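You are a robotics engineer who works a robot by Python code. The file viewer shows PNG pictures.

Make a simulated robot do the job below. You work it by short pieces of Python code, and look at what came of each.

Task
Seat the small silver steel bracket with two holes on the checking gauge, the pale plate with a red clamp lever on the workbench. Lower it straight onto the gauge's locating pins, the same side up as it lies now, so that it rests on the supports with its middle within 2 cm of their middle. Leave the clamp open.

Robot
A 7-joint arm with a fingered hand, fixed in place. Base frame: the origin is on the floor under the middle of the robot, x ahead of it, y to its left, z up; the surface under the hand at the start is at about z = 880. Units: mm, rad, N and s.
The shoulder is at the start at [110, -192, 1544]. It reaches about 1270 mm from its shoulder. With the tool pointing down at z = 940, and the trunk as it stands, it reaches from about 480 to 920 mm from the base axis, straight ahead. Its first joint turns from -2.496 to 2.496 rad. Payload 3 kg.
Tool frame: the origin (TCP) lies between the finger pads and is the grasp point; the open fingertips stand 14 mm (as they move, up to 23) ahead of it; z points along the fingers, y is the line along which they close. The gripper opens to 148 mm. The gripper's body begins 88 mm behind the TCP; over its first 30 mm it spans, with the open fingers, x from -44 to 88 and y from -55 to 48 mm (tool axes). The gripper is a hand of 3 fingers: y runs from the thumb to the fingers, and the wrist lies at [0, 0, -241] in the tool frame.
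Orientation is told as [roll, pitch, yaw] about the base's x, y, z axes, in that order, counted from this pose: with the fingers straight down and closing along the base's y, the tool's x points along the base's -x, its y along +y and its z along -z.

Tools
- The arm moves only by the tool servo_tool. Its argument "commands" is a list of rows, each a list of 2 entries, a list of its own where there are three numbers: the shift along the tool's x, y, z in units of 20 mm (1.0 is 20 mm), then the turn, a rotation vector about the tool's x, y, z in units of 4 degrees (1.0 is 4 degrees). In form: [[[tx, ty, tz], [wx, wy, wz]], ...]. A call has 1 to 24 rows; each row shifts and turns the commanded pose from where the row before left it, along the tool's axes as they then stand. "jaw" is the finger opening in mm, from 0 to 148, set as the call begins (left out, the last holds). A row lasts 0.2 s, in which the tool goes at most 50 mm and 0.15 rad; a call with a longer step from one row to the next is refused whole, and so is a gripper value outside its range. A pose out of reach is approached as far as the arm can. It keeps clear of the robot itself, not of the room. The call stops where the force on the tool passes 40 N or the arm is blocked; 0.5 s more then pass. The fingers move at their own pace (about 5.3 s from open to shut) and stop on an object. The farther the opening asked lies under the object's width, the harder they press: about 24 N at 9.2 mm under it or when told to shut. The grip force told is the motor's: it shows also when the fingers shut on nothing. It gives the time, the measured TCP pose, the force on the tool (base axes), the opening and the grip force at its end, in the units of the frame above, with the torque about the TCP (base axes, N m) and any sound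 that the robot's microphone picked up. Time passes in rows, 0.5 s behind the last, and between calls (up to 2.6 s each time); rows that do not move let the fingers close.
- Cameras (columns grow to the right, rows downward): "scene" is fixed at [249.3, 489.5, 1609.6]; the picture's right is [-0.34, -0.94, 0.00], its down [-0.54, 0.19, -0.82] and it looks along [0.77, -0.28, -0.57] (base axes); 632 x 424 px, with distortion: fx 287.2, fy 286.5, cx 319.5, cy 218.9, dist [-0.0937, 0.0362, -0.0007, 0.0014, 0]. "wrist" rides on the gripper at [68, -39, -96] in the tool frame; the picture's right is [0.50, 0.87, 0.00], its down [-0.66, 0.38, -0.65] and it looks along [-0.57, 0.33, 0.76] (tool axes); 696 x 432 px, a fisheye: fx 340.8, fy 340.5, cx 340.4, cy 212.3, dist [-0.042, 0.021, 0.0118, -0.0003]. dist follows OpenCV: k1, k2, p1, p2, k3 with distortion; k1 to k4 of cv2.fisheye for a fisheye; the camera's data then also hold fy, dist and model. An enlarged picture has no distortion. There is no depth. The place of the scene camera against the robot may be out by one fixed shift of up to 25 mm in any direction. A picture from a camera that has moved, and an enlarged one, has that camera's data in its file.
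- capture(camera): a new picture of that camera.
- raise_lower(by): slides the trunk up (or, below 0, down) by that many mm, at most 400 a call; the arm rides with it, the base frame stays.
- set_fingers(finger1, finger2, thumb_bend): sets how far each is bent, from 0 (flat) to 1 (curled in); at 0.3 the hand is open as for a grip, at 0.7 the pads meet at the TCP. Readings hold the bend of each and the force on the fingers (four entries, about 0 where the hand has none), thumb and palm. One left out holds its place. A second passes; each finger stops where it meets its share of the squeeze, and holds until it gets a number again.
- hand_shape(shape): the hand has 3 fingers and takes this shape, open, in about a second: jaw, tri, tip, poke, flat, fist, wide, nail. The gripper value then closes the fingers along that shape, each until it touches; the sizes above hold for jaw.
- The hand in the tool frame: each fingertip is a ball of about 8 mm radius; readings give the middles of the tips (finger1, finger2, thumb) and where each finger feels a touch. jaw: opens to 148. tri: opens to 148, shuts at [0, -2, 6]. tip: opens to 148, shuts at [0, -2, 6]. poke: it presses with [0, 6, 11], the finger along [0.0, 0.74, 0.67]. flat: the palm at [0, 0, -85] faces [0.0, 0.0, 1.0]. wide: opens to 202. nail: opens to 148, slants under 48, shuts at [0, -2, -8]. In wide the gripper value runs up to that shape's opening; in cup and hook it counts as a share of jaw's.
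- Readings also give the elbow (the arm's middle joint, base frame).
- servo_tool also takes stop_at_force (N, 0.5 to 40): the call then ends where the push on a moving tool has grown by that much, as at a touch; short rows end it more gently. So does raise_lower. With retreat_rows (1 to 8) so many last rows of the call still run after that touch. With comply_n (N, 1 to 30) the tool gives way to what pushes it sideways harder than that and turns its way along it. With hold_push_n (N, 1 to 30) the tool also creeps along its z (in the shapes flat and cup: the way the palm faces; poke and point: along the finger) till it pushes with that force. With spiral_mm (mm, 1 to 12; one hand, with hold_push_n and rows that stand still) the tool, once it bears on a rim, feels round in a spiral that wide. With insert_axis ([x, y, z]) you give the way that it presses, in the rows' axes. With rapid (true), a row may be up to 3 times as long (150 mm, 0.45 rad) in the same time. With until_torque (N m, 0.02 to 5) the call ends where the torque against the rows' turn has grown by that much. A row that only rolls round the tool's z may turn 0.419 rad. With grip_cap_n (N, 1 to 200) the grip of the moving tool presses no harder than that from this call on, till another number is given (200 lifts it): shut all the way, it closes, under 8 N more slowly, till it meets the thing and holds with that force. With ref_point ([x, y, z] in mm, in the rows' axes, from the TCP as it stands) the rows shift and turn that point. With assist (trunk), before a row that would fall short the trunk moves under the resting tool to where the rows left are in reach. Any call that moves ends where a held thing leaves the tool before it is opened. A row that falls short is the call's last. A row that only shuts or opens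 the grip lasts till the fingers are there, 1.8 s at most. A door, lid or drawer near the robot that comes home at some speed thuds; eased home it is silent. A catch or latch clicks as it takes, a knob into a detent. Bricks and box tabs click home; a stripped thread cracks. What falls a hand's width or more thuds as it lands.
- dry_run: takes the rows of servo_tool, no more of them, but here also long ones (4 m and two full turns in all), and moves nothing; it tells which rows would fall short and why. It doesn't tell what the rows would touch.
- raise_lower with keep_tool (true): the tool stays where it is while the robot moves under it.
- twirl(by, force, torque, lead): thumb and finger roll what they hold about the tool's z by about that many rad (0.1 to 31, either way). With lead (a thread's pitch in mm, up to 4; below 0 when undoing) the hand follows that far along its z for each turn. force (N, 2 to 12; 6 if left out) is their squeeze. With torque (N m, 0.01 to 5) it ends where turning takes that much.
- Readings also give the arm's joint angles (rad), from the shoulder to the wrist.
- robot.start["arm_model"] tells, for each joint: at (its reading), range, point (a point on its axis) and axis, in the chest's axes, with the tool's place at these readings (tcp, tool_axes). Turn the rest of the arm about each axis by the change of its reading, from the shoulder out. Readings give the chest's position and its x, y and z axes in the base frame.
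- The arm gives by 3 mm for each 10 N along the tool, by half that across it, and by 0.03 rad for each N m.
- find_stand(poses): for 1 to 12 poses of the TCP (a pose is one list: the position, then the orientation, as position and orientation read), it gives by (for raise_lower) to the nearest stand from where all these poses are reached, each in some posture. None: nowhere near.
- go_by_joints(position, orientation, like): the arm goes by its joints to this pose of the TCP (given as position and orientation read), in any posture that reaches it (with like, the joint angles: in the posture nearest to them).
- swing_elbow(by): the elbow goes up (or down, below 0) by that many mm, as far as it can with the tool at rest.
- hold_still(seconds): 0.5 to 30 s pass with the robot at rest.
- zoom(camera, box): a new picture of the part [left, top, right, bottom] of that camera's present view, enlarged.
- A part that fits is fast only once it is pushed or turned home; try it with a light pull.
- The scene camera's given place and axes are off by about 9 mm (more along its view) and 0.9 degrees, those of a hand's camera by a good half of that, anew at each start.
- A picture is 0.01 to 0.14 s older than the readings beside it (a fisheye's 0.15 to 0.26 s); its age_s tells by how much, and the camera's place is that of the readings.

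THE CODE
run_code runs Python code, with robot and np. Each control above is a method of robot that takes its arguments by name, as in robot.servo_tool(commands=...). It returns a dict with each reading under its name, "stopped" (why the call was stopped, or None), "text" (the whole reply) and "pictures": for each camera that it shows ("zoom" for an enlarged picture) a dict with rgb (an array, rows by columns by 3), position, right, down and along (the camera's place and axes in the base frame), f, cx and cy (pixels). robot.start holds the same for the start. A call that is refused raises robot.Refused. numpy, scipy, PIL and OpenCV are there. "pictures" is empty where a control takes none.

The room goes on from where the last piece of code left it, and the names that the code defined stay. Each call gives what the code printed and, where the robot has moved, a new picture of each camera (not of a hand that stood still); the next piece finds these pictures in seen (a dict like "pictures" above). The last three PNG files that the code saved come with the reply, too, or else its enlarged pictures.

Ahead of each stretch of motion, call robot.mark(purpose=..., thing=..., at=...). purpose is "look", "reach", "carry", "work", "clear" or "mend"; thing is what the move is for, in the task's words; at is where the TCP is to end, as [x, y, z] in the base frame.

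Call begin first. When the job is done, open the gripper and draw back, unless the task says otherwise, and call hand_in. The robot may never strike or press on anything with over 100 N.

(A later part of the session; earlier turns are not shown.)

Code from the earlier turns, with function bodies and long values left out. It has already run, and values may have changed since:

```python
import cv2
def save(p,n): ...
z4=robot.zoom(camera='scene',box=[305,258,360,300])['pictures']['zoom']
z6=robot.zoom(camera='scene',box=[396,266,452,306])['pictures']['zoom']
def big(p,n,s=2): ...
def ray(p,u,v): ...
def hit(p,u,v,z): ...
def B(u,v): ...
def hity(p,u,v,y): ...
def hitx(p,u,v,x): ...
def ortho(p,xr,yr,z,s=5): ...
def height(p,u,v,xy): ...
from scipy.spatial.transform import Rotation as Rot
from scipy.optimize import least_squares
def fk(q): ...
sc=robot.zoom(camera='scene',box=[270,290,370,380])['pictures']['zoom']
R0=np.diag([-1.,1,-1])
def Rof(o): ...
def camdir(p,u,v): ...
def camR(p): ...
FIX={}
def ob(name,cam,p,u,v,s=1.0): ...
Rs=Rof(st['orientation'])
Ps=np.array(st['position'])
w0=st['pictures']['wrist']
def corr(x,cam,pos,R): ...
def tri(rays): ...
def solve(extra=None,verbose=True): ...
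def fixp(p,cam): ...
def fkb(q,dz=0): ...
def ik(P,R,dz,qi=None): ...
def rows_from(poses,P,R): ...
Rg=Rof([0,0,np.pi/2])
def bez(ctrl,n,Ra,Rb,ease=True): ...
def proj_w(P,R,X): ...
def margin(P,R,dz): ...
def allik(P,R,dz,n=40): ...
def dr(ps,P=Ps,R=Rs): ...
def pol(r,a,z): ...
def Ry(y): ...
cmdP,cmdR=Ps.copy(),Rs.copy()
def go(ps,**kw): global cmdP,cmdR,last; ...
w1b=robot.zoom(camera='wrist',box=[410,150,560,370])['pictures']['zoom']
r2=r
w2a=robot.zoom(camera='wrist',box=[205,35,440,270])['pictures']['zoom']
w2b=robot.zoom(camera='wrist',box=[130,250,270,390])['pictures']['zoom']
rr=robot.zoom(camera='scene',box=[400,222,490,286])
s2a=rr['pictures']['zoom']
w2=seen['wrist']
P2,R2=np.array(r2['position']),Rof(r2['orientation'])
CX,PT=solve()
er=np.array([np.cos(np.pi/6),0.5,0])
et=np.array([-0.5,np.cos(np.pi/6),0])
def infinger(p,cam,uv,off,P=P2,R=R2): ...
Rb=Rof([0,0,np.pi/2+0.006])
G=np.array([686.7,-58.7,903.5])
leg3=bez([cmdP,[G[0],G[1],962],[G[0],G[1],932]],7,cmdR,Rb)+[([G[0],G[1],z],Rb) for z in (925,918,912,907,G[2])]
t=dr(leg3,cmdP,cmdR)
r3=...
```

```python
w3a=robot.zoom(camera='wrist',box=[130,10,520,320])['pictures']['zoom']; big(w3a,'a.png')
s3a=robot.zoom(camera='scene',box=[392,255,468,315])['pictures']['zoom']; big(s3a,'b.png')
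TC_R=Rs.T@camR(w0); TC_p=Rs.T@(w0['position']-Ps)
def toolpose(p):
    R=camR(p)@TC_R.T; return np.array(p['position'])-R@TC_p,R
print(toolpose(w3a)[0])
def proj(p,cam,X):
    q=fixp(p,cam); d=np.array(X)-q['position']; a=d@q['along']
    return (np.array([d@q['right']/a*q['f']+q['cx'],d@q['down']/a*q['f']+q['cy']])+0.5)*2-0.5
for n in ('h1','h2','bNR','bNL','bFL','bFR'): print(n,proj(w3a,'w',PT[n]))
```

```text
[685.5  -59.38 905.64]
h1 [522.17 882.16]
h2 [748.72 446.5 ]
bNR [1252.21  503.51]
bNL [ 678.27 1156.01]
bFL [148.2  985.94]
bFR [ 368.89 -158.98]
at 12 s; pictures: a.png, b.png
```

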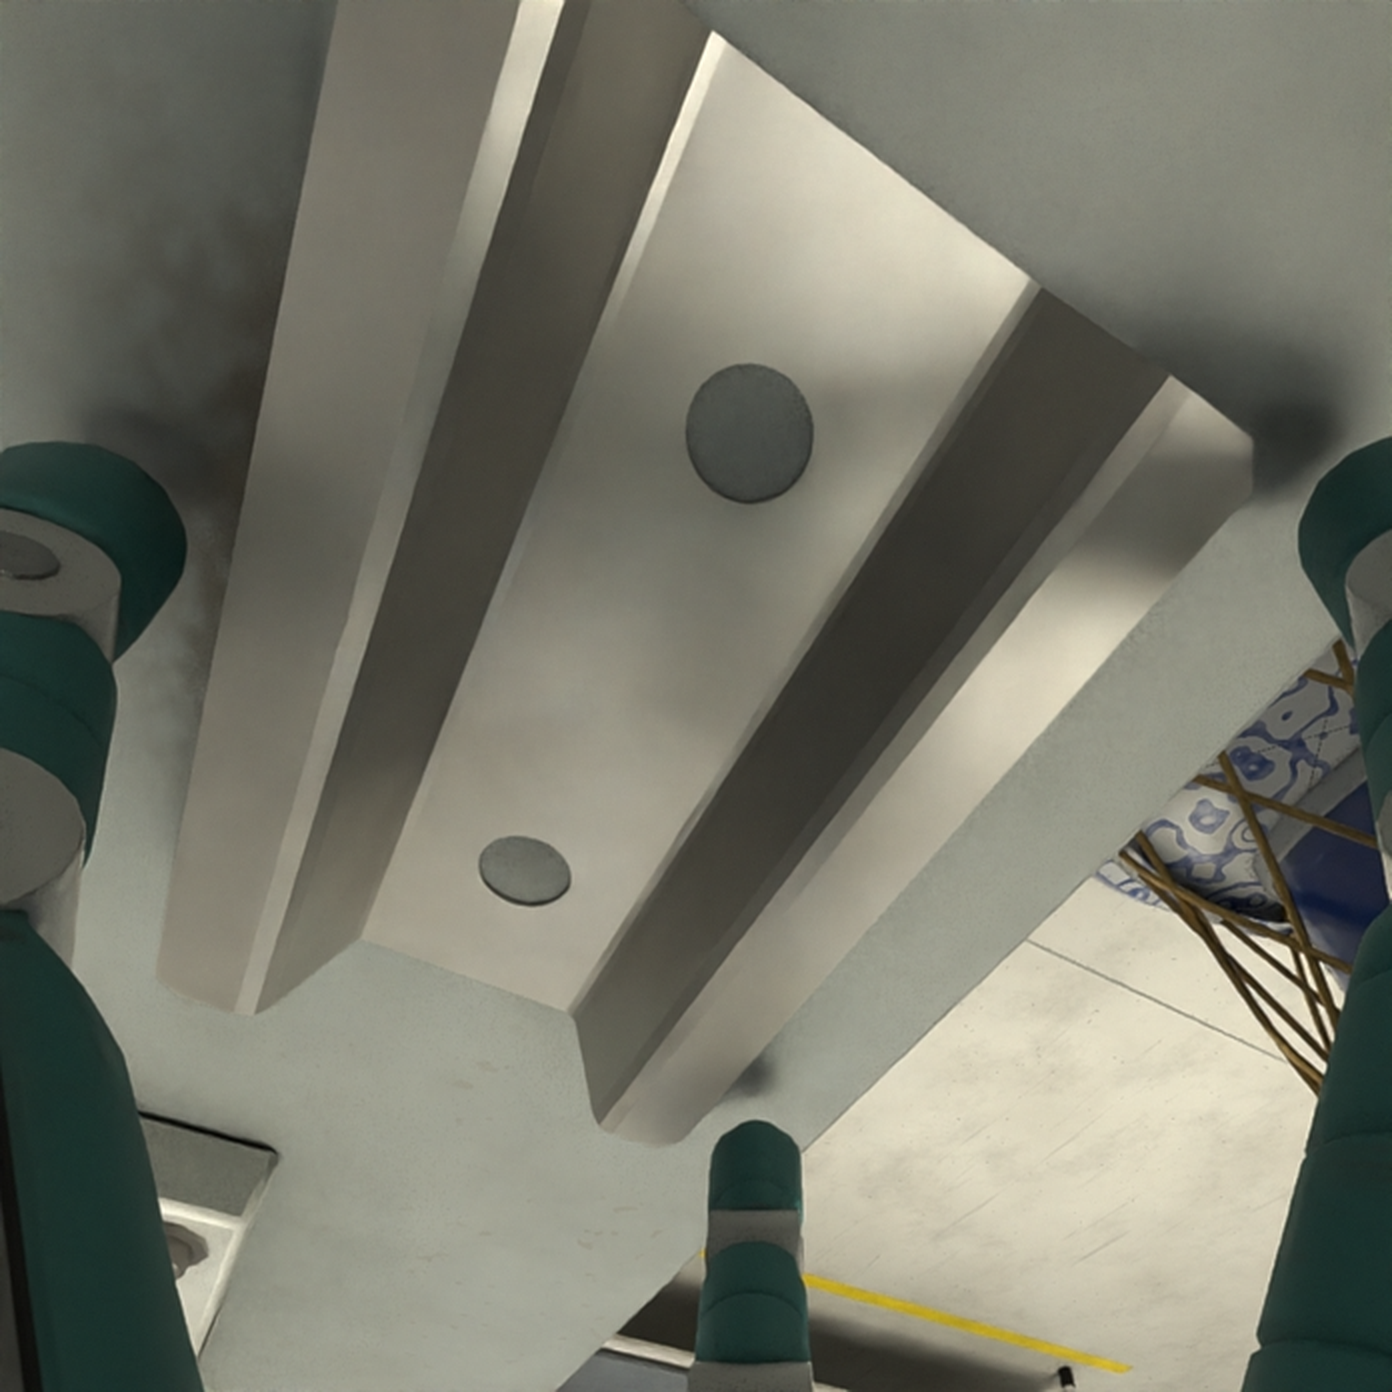

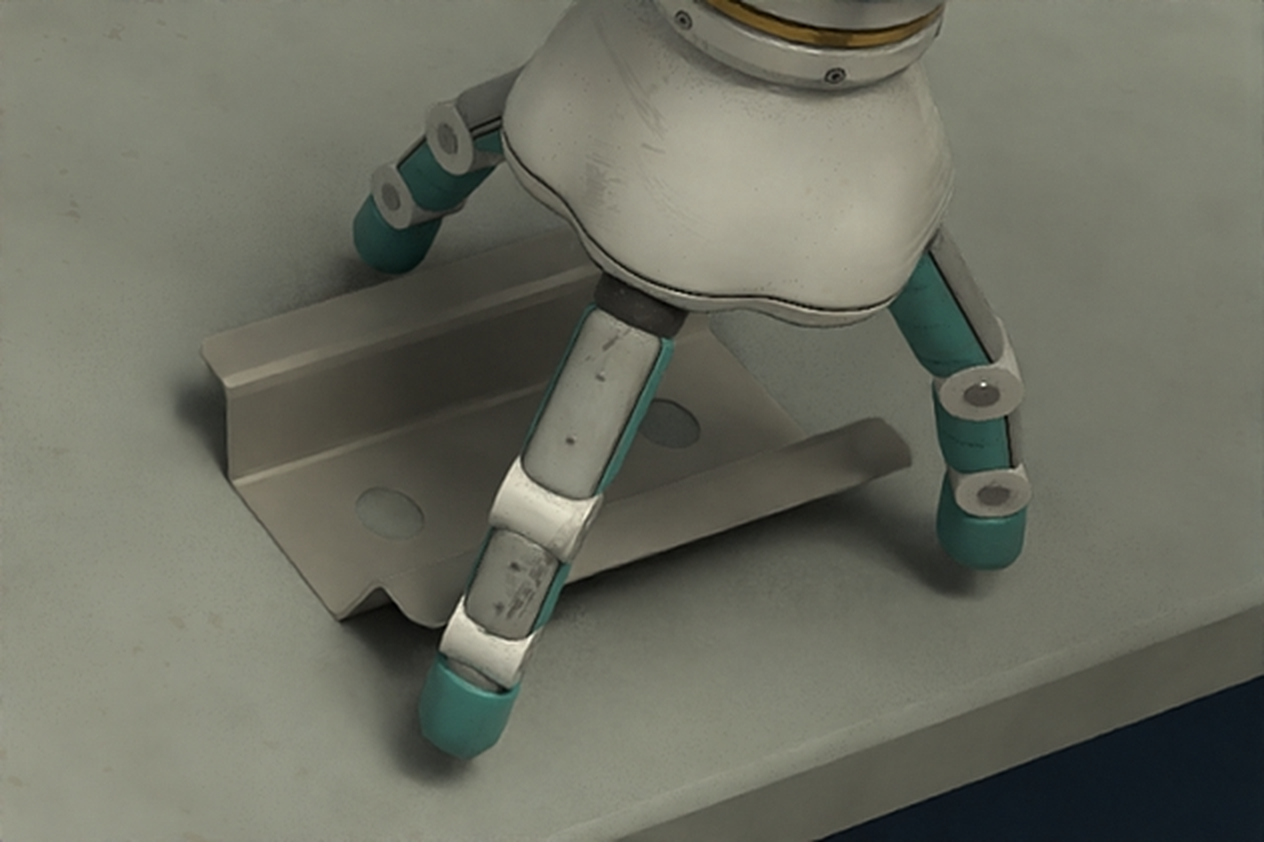

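```python
c=robot.capture(camera='wrist'); print(c['text']); print(toolpose(c['pictures']['wrist'])[0], toolpose(seen['wrist'])[0])
w3b=robot.zoom(camera='wrist',box=[130,10,520,320])['pictures']['zoom']
g=lambda p: cv2.cvtColor(p['rgb'],cv2.COLOR_RGB2GRAY).astype('f4')
print(cv2.phaseCorrelate(g(w3a),g(w3b)))
for n,a in [('h2',(749.5,433.5)),('h1',(525,871)),('bNR',(1252,496)),('bNL',(684,1141)),('bFL',(157,976))]: ob(n,'w',w3a,*a,0.6)
P3,R3=toolpose(w3a)
for n,t in zip(('f1_3','f2_3','th_3'),r3['fingertips']): FIX[n]=P3+R3@np.array(t)
ob('f1_3','s',s3a,981,531,2); ob('f2_3','s',s3a,465,716,2); ob('th_3','s',s3a,393,235,2)
CX,PT=solve()
for n in ('h1','h2','bNR','bNL','bFL','bFR'): print(n,R3.T@(PT[n]-P3))
print(Rot.from_matrix(R3@R0).as_euler('xyz')*1000)
```

```text
taken
[685.5  -59.38 905.64] [685.5  -59.38 905.64]
((0.007514949671133309, -0.004336001174749526), 0.9766028733312347)
cost 49.396907126597554 scene [ 4.22  3.72 14.86] [-1.03  1.23 -0.09] wrist [3.39 4.6  3.2 ] [ 0.9  -0.    0.28]
brush [ 934.9 -345.5  919. ] [0.8 0.8 1. ] [0.2, 0.7, 0.5]
d1 [1020.3 -169.3  896.7] [0.9 1.  1.1] [0.5, 0.4, 0.6]
d2 [1020.1 -109.7  896.9] [0.9 1.  1.1] [0.7, 0.4, 0.6]
d3 [1043.  -109.9  897.6] [0.9 1.  1.1] [0.5, 0.1, 0.5]
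d4 [1044.  -169.5  896.7] [0.9 1.  1.1] [0.3, 0.4, 0.2]
logo [1207.1 -139.5  896.2] [1.9 1.5 1.8] [0.0, 0.0]
pen [ 937.4 -936.3  887.4] [3.1 5.5 4.2] [0.1, 0.1]
spot [ 930.6 -838.2  882.3] [2.  2.7 2.4] [0.3, 0.3]
pad1 [ 832.6 -870.   891.8] [2.  3.8 3.3] [0.1, 0.1]
pentxt [ 950.8 -977.6  897.3] [3.6 6.8 4.8] [0.0, 0.0]
sens1 [779.8 250.  960.2] [1.2 1.1 1. ] [0.5, 0.5]
screw1 [741.7 334.  906.1] [1.2 1.3 1. ] [1.9, 2.0, 0.4]
corner [618.5 395.8 878. ] [1.4 1.8 1.3] [1.9, 1.9, 1.0]
bNL [662.4   7.8 904.5] [0.6 0.8 0.8] [2.9, 0.9, 1.9, 3.1]
bNR [ 662.9 -124.8  905.1] [0.6 0.5 0.9] [0.3, 0.8, 0.1, 0.3]
h2 [708.  -98.6 880.9] [0.5 0.5 0.8] [1.3, 0.4, 1.4, 1.3]
h1 [707.8 -18.6 880.7] [0.6 0.6 0.8] [0.2, 1.5, 1.5]
green [927.4 134.8 938.4] [1.4 1.5 1.5] [0.0, 0.0]
bFR [ 753.  -124.3  904.1] [0.5 0.6 1. ] [0.8, 1.2, 0.7]
bFL [752.5   9.1 904.1] [0.6 0.8 0.9] [1.9, 1.5, 1.1, 1.1]
screw2 [742.1 105.9 906.6] [0.9 1.1 1. ] [0.5, 0.8]
f1_0 [0.4, 0.9]
f2_0 [0.5, 1.5]
th_0 [1.2]
f1_2 [2.0]
f2_2 [2.2]
th_2 [0.1]
f1_3 [0.3]
f2_3 [0.7]
th_3 [1.7]
h1 [-40.66 -22.63  24.89]
h2 [ 39.33 -22.18  24.89]
bNR [65.27 23.15  0.7 ]
bNL [-67.39  22.58   1.  ]
bFL [-67.97 -67.47   1.47]
bFR [ 65.38 -67.01   1.71]
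[  -0.65    2.18 1578.39]
at 12 s; pictures: 121_zoom.png
```

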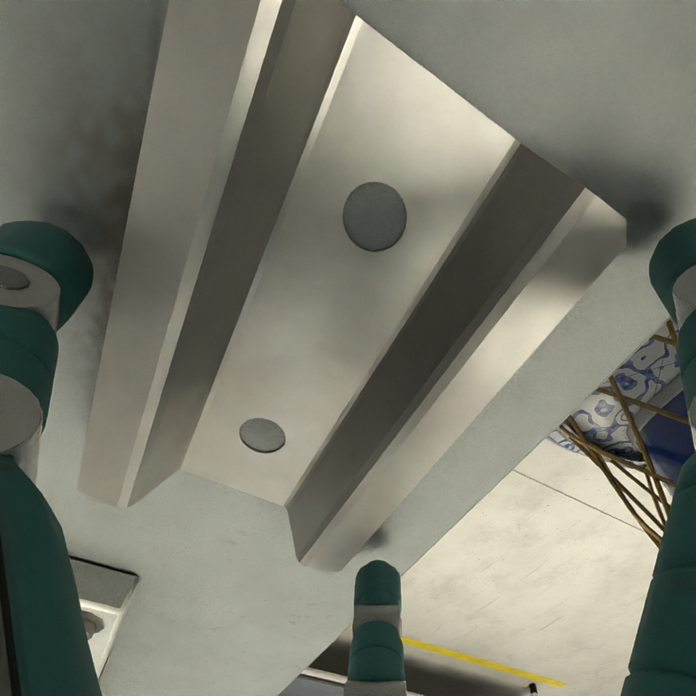

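```python
robot.mark(purpose='reach',thing='small silver steel bracket',at=list(map(float,G)))
r4=go([(cmdP,cmdR)]*2,jaw=100,grip_cap_n=16)
w4a=robot.zoom(camera='wrist',box=[130,10,520,320])['pictures']['zoom']; big(w4a,'a.png')
s4a=robot.zoom(camera='scene',box=[392,255,468,315])['pictures']['zoom']; big(s4a,'b.png')
```

```text
clock: 13.7
position: [688.1, -59.7, 904.3]
orientation: [0.0, 0.002, 1.576]
force: [0.9, 0.0, 0.0]
mean force: [-0.04, 0.0, 0.03]
torque: [-0.04, 0.0, -0.01]
gripper_width: 91.9
grasp_force: 1.5
shape: jaw
bend: [0.48, 0.47, 0.42]
finger forces: [4.1, 4.2, 0.0, 0.0, 8.3, 0.0]
fingertips: [[40.6, 29.8, 5.7], [-41.2, 28.8, 5.7], [0.1, -67.1, 5.0]]
touch: [[51.3, 27.5, -12.4], [-52.2, 26.9, -15.2], [-0.2, -62.2, 1.4]]
joint angles: [0.501, 0.513, -0.536, -0.255, -0.065, -0.178, -2.522]
elbow: [587.1, -128.1, 1426.6]
joints allow a turn about the tool's z of: [5.585, -0.524]
trunk travel left (down, up): [-862.0, 28.0]
chest position: [3.6, -1.8, 1659.8]
chest axes: [[1.0, 0.0, -0.002], [0.0, 1.0, 0.0011], [0.002, -0.0011, 1.0]]
at 14 s; pictures: scene, wrist, a.png, b.png
```

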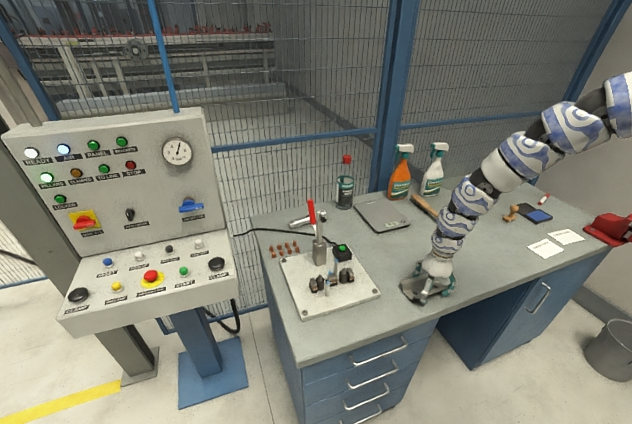

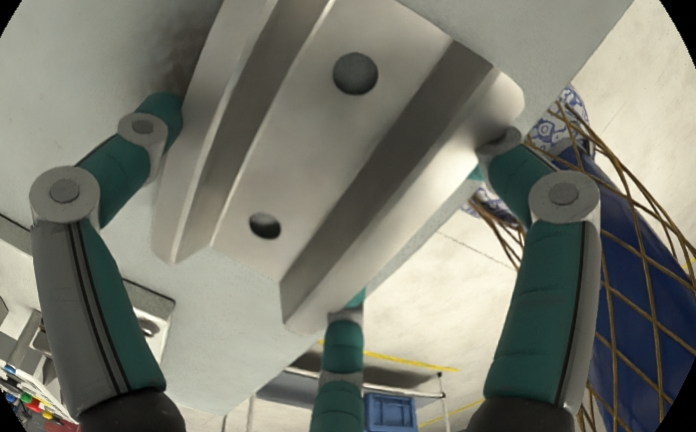

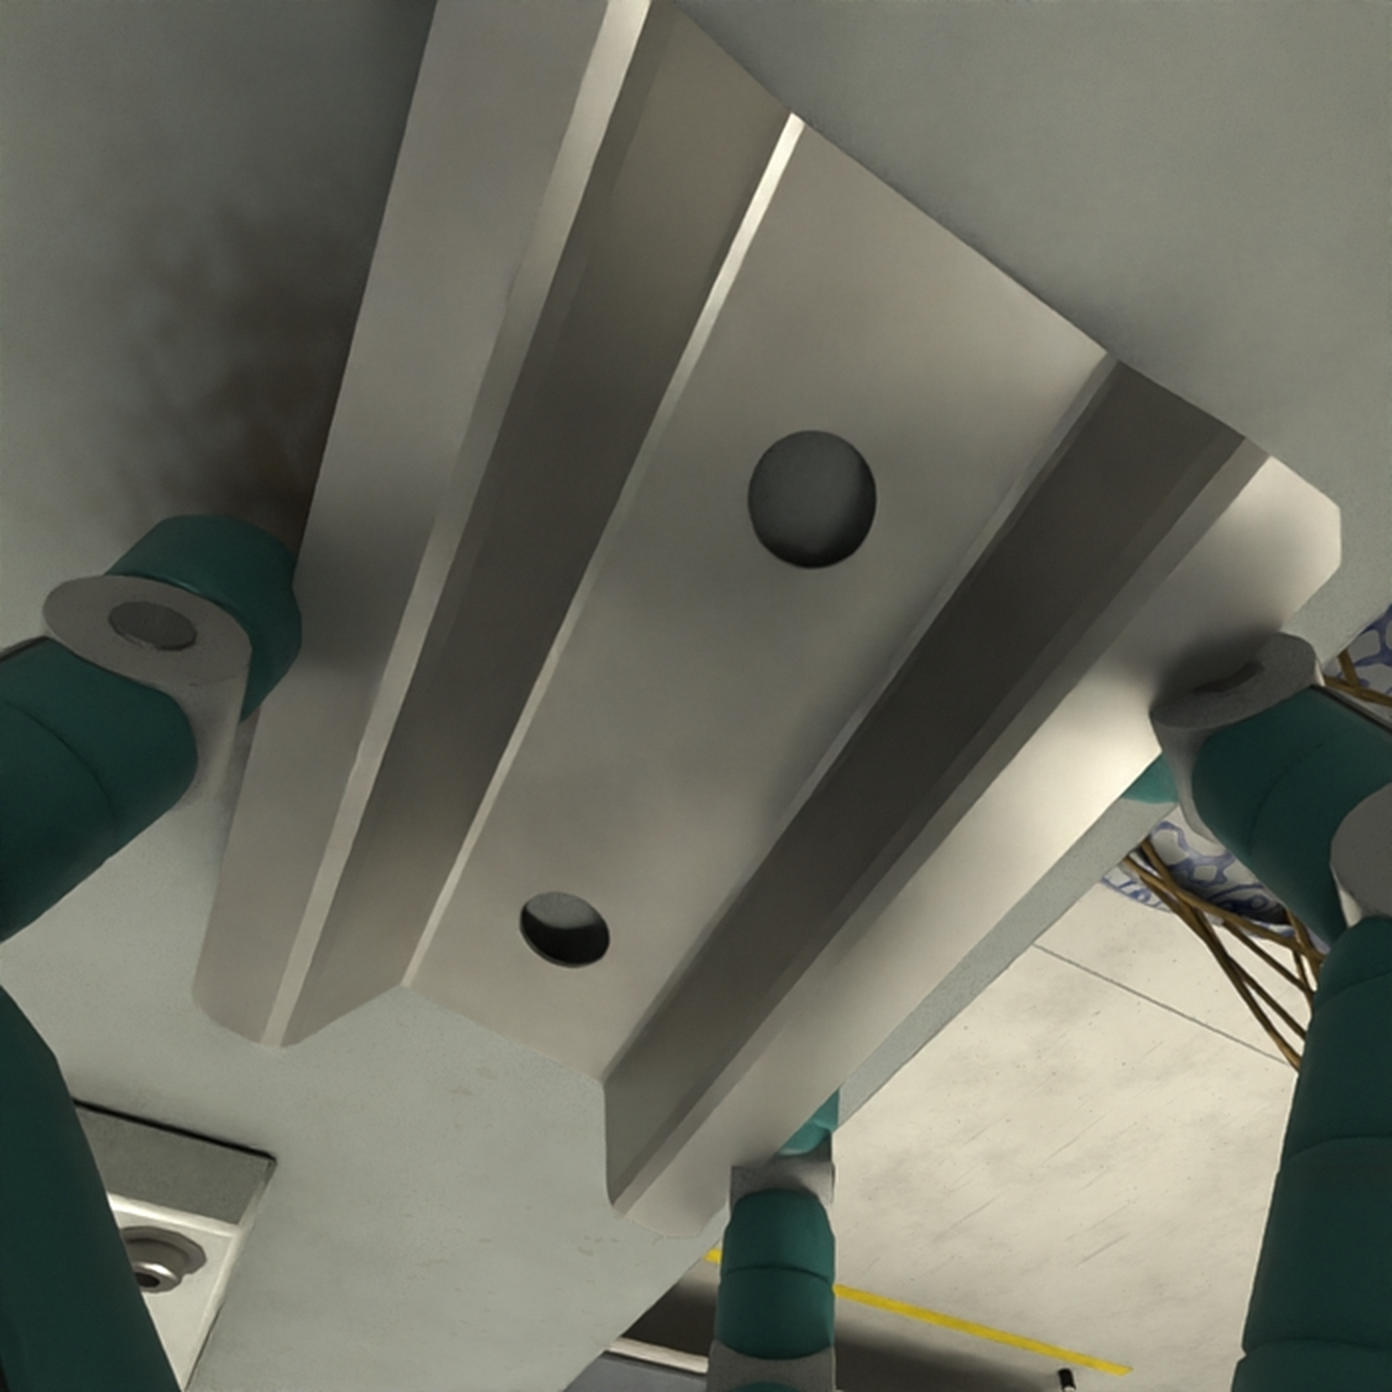

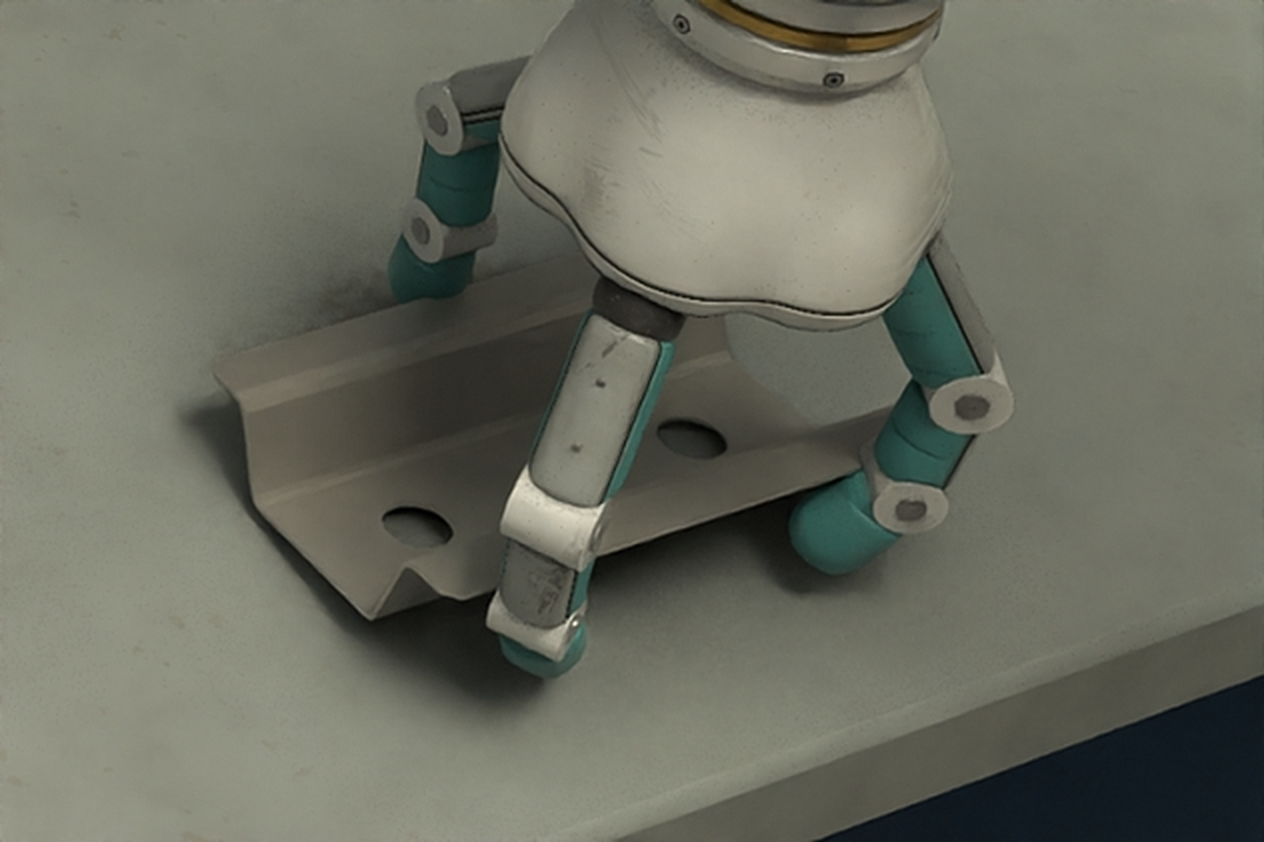

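```python
# bracket frame: origin between the holes (floor top), axes like the base's as it lay
BM={'h1':[0,40,0],'h2':[0,-40,0],'bNR':[-45,-66.5,23.6],'bNL':[-45,66.5,23.6],'bFL':[45,66.5,23.6],'bFR':[45,-66.5,23.6]}
TCp,TCR=corr(CX,'w',TC_p,TC_R)
def pnp(p,obs,x0=None):
    Rn=Rg.T
    def f(x):
        R=Rn@Rot.from_rotvec(x[3:]).as_matrix()
        return np.concatenate([np.cross(x[:3]+R@np.array(BM[n],float)-TCp,TCR@camdir(p,*B(*uv))) for n,uv in obs.items()])
    s=least_squares(f,[0,-20,25,0,0,0]); print('t',s.x[:3],'rot deg',np.degrees(s.x[3:]),'res',np.linalg.norm(s.fun.reshape(-1,3),axis=1))
    return s.x[:3],Rn@Rot.from_rotvec(s.x[3:]).as_matrix()
t3,Rb3=pnp(w3a,dict(h2=(749.5,433.5),h1=(525,871),bNR=(1252,496),bNL=(684,1141),bFL=(157,976)))
def onb(p,t,R,uv,z):
    o=R.T@(TCp-t); d=R.T@TCR@camdir(p,*B(*uv)); return o+d*(z-o[2])/d[2]
for n,uv,z in (('fFR',(723,39),0),('fNR',(1030,279),0),('fFL',(365,940),0),('fNL',(568,1012),0),('cNR',(1253,441),23.6)):
    BM[n]=onb(w3a,t3,Rb3,uv,z); print(n,BM[n])
t4,Rb4=pnp(w4a,dict(h2=(812.5,500),h1=(565,930),bNR=(1340,564),bNL=(701,1237),bFL=(193,997),fFR=(804,121),fNR=(1106,352),fFL=(412,988),fNL=(600,1081),cNR=(1339,508)))
for k,t in zip(('f1','f2','th'),r4['fingertips']): print(k,Rb4.T@(np.array(t)-t4))
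for k,t in zip(('f1','f2','th'),r4['touch']): print('touch',k,Rb4.T@(np.array(t)-t4))
print(robot.dry_run(commands=[[[0,0,0],[0,0,0]]])['text'])
zz=PT['sens1'][2]; q=fixp(z4,'s')
p1=hit(q,*B(386,320),zz); p2=hit(q,*B(861,190),zz); s2=hit(q,*B(707,45),zz)
print(p1,p2,(p1+p2)/2,s2,(s2+PT['sens1'])/2,PT['sens1'])
```

```text
t [ -0.33 -22.38  24.4 ] rot deg [-0.91 -0.74 -0.05] res [0.37 0.31 0.4  0.32 0.11]
fFR [ 19.35 -69.82   0.  ]
fNR [-19.31 -69.58   0.  ]
fFL [20.3  70.12  0.  ]
fNL [-19.7   70.52  -0.  ]
cNR [-40.92 -69.78  23.6 ]
t [ -1.68 -12.71  17.15] rot deg [0.99 9.81 0.16] res [0.25 0.51 0.26 0.53 0.36 0.17 0.05 0.78 0.5  0.15]
f1 [-44.02 -42.02   4.76]
f2 [-42.69  39.77   3.54]
th [51.51 -1.64 21.27]
touch f1 [-44.89 -52.4   23.17]
touch f2 [-44.33  51.13  24.27]
touch th [46.07 -1.27 23.98]
every row is in reach
fingertips at the last pose, as now bent (base frame): [[658.0, -99.0, 899.0], [658.0, -17.0, 898.0], [754.0, -58.0, 900.0]]
[816.77 259.77 960.21] [817.11 180.31 960.21] [816.94 220.04 960.21] [854.96 190.11 960.21] [817.36 220.04 960.21] [779.77 249.97 960.21]
at 14 s; pictures: scene, wrist
```

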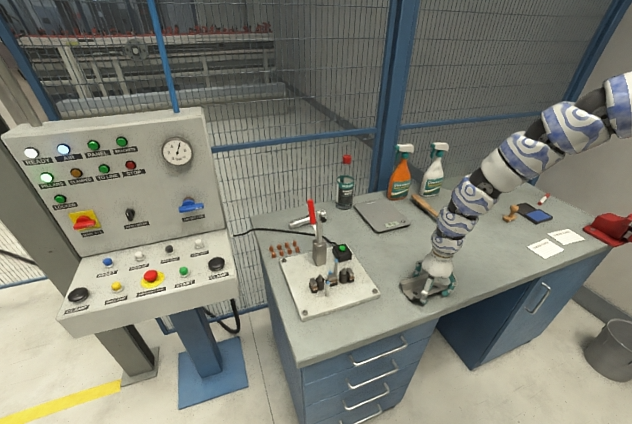

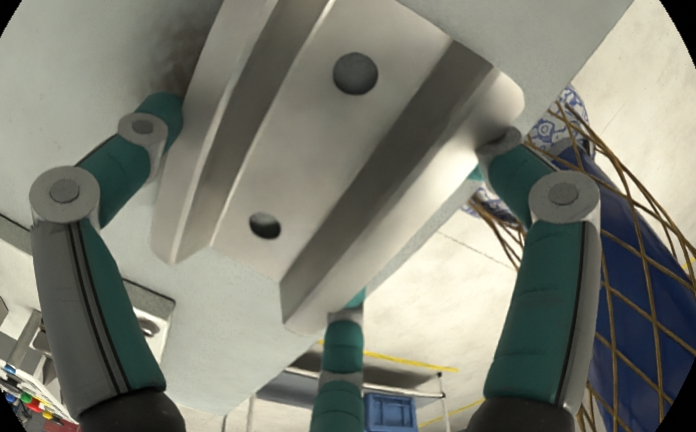

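```python
robot.mark(purpose='mend',thing='small silver steel bracket',at=list(map(float,G)))
r5=robot.set_fingers(finger1=0.42,finger2=0.42,thumb_bend=0.48); print(r5['text'])
w5a=robot.zoom(camera='wrist',box=[130,10,540,340])['pictures']['zoom']; big(w5a,'a.png')
s5a=robot.zoom(camera='scene',box=[392,255,468,315])['pictures']['zoom']; big(s5a,'b.png')
```

```text
clock: 15.2
position: [688.3, -59.8, 904.7]
orientation: [-0.002, 0.0, 1.576]
force: [1.4, -0.1, 1.3]
mean force: [0.49, -0.03, 0.57]
torque: [0.03, -0.03, 0.01]
gripper_width: 69.0
grasp_force: 0.4
shape: fingers
bend: [0.42, 0.42, 0.53]
finger forces: [0.1, 0.1, 0.0, 0.0, 1.3, 0.1]
fingertips: [[51.8, 28.9, 6.6], [-49.1, 33.9, 6.6], [-0.8, -37.7, 5.3]]
touch: [-, -, [-0.4, -33.3, 10.3]]
joint angles: [0.504, 0.513, -0.538, -0.255, -0.063, -0.178, -2.522]
elbow: [585.9, -124.1, 1424.0]
trunk travel left (down, up): [-862.0, 28.0]
chest position: [3.5, -1.8, 1659.8]
chest axes: [[1.0, 0.0, -0.002], [0.0, 1.0, 0.0012], [0.002, -0.0012, 1.0]]
at 15 s; pictures: scene, wrist, a.png, b.png
```

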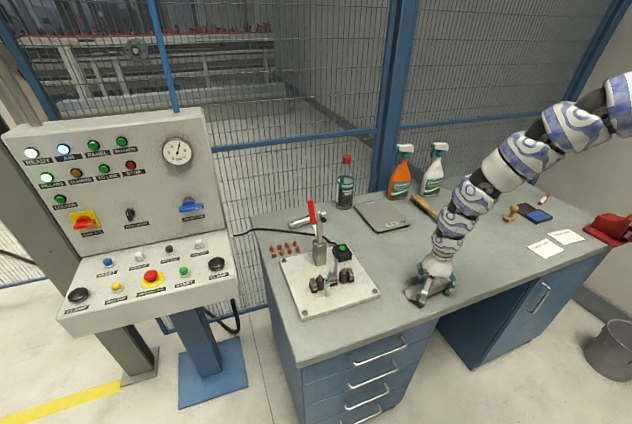

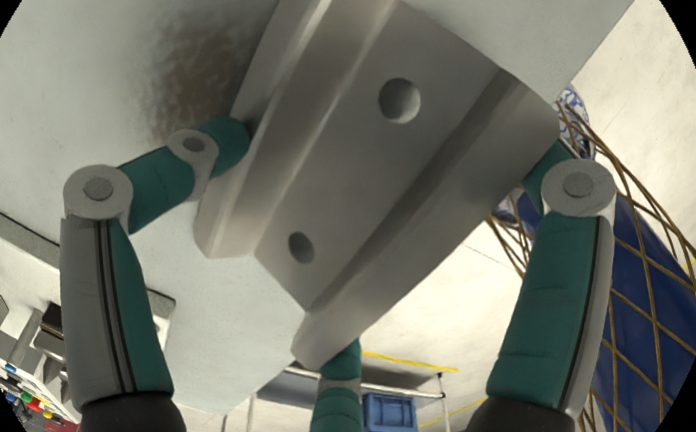

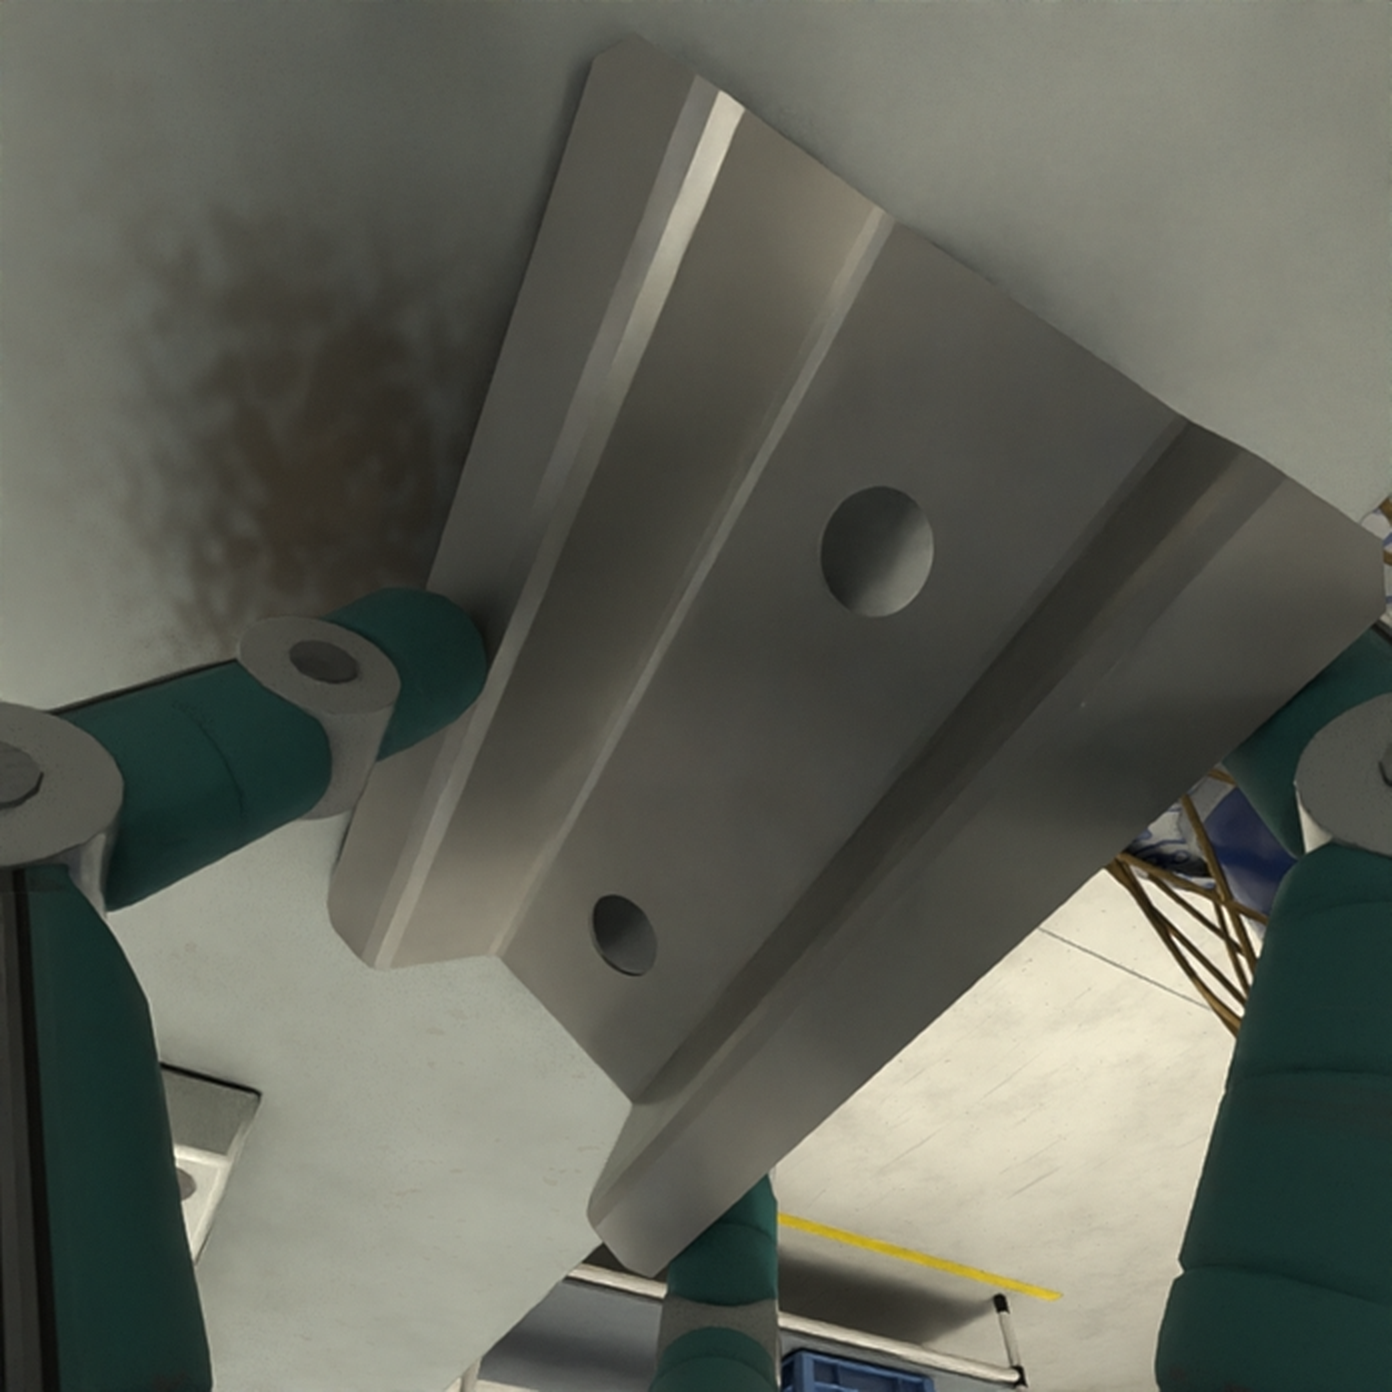

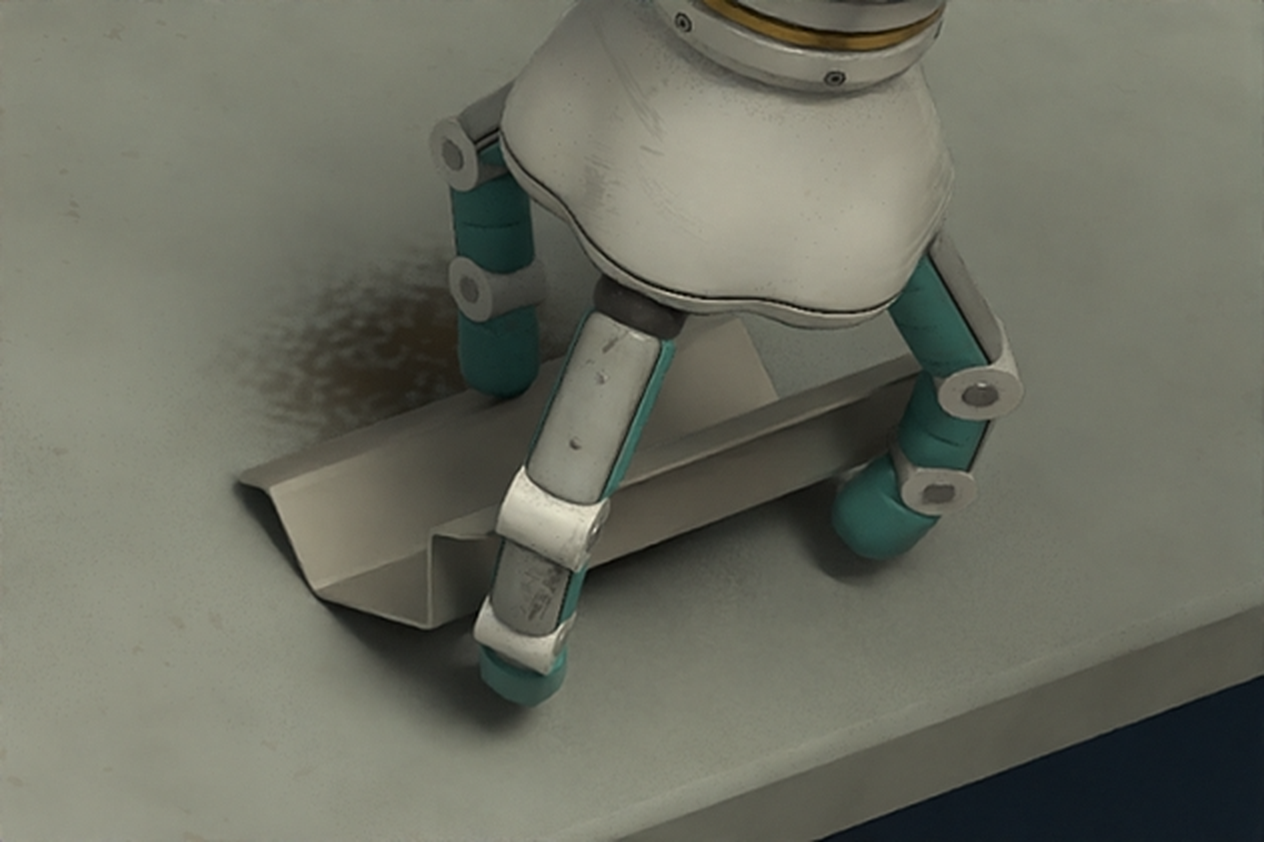

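```python
t5,Rb5=pnp(w5a,dict(h2=(877,552),h1=(625,935),bFR=(596,58),bFL=(329,912),bNL=(656,1274),fFR=(894,222),fNL=(632,1102)))
piv=t5+Rb5@np.array([22,0,-1.]); print('pivot (tool)',piv,'-> middle y',piv[1]+22)
print('near edge',t5+Rb5@np.array([-45,0,23.6]),'far edge',t5+Rb5@np.array([45,0,23.6]))
print(toolpose(w5a)[0],toolpose(w4a)[0])
```

```text
t [-0.45  4.46 10.68] rot deg [-0.59 36.41  1.88] res [0.42 0.35 0.2  0.76 0.81 0.09 0.23]
pivot (tool) [ -1.03 -12.64  24.55] -> middle y 9.35560870958259
near edge [  0.33  26.65 -35.02] far edge [ -2.15 -45.74  18.4 ]
[685.48 -58.99 905.96] [685.24 -59.   905.55]
at 15 s; pictures: none, as the robot has not moved
```

```python
T=cmdP+[-29,2,0]
robot.mark(purpose='mend',thing='small silver steel bracket',at=list(map(float,T)))
r6=go([(cmdP,cmdR)]*5+bez([cmdP,T],12,cmdR,cmdR,False),jaw=148)
```

```text
clock: 19.7
position: [659.0, -54.7, 904.9]
orientation: [0.0, 0.002, 1.576]
force: [0.0, -0.6, -0.5]
torque: [-0.02, -0.01, 0.02]
gripper_width: 147.4
grasp_force: 0.0
shape: jaw
bend: [0.3, 0.3, 0.3]
finger forces: [0.0, 0.0, 0.0, 0.0, 0.0, 0.1]
fingertips: [[71.1, 41.2, 5.9], [-70.7, 40.8, 5.7], [0.1, -81.7, 6.4]]
joint angles: [0.546, 0.525, -0.6, -0.274, 0.003, -0.159, -2.494]
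elbow: [570.9, -116.6, 1433.4]
joints allow a turn about the tool's z of: [5.585, -0.524]
trunk travel left (down, up): [-862.0, 28.0]
chest position: [3.5, -1.8, 1659.8]
chest axes: [[1.0, 0.0, -0.002], [0.0, 1.0, 0.0012], [0.002, -0.0012, 1.0]]
at 20 s; pictures: scene, wrist
```

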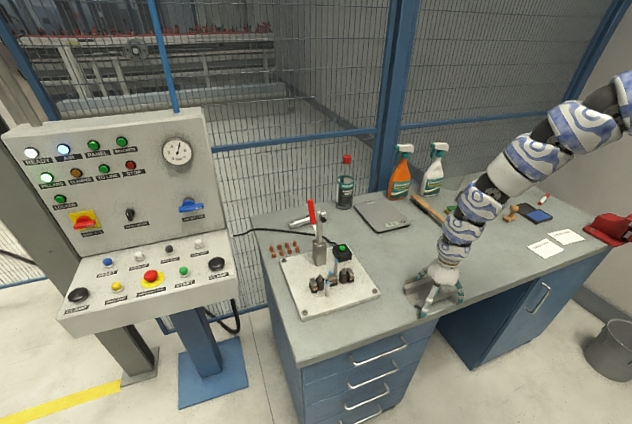

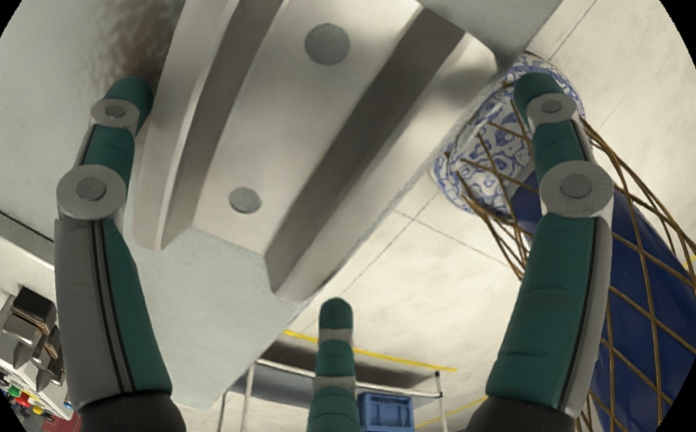

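```python
w6a=robot.zoom(camera='wrist',box=[130,10,520,320])['pictures']['zoom']; big(w6a,'a.png')
w6b=robot.zoom(camera='wrist',box=[5,290,85,400])['pictures']['zoom']; big(w6b,'b.png')
s6a=robot.zoom(camera='scene',box=[396,265,472,325])['pictures']['zoom']; big(s6a,'c.png')
print(toolpose(w6a)[0])
```

```text
[656.69 -55.64 904.27]
at 20 s; pictures: a.png, b.png, c.png
```

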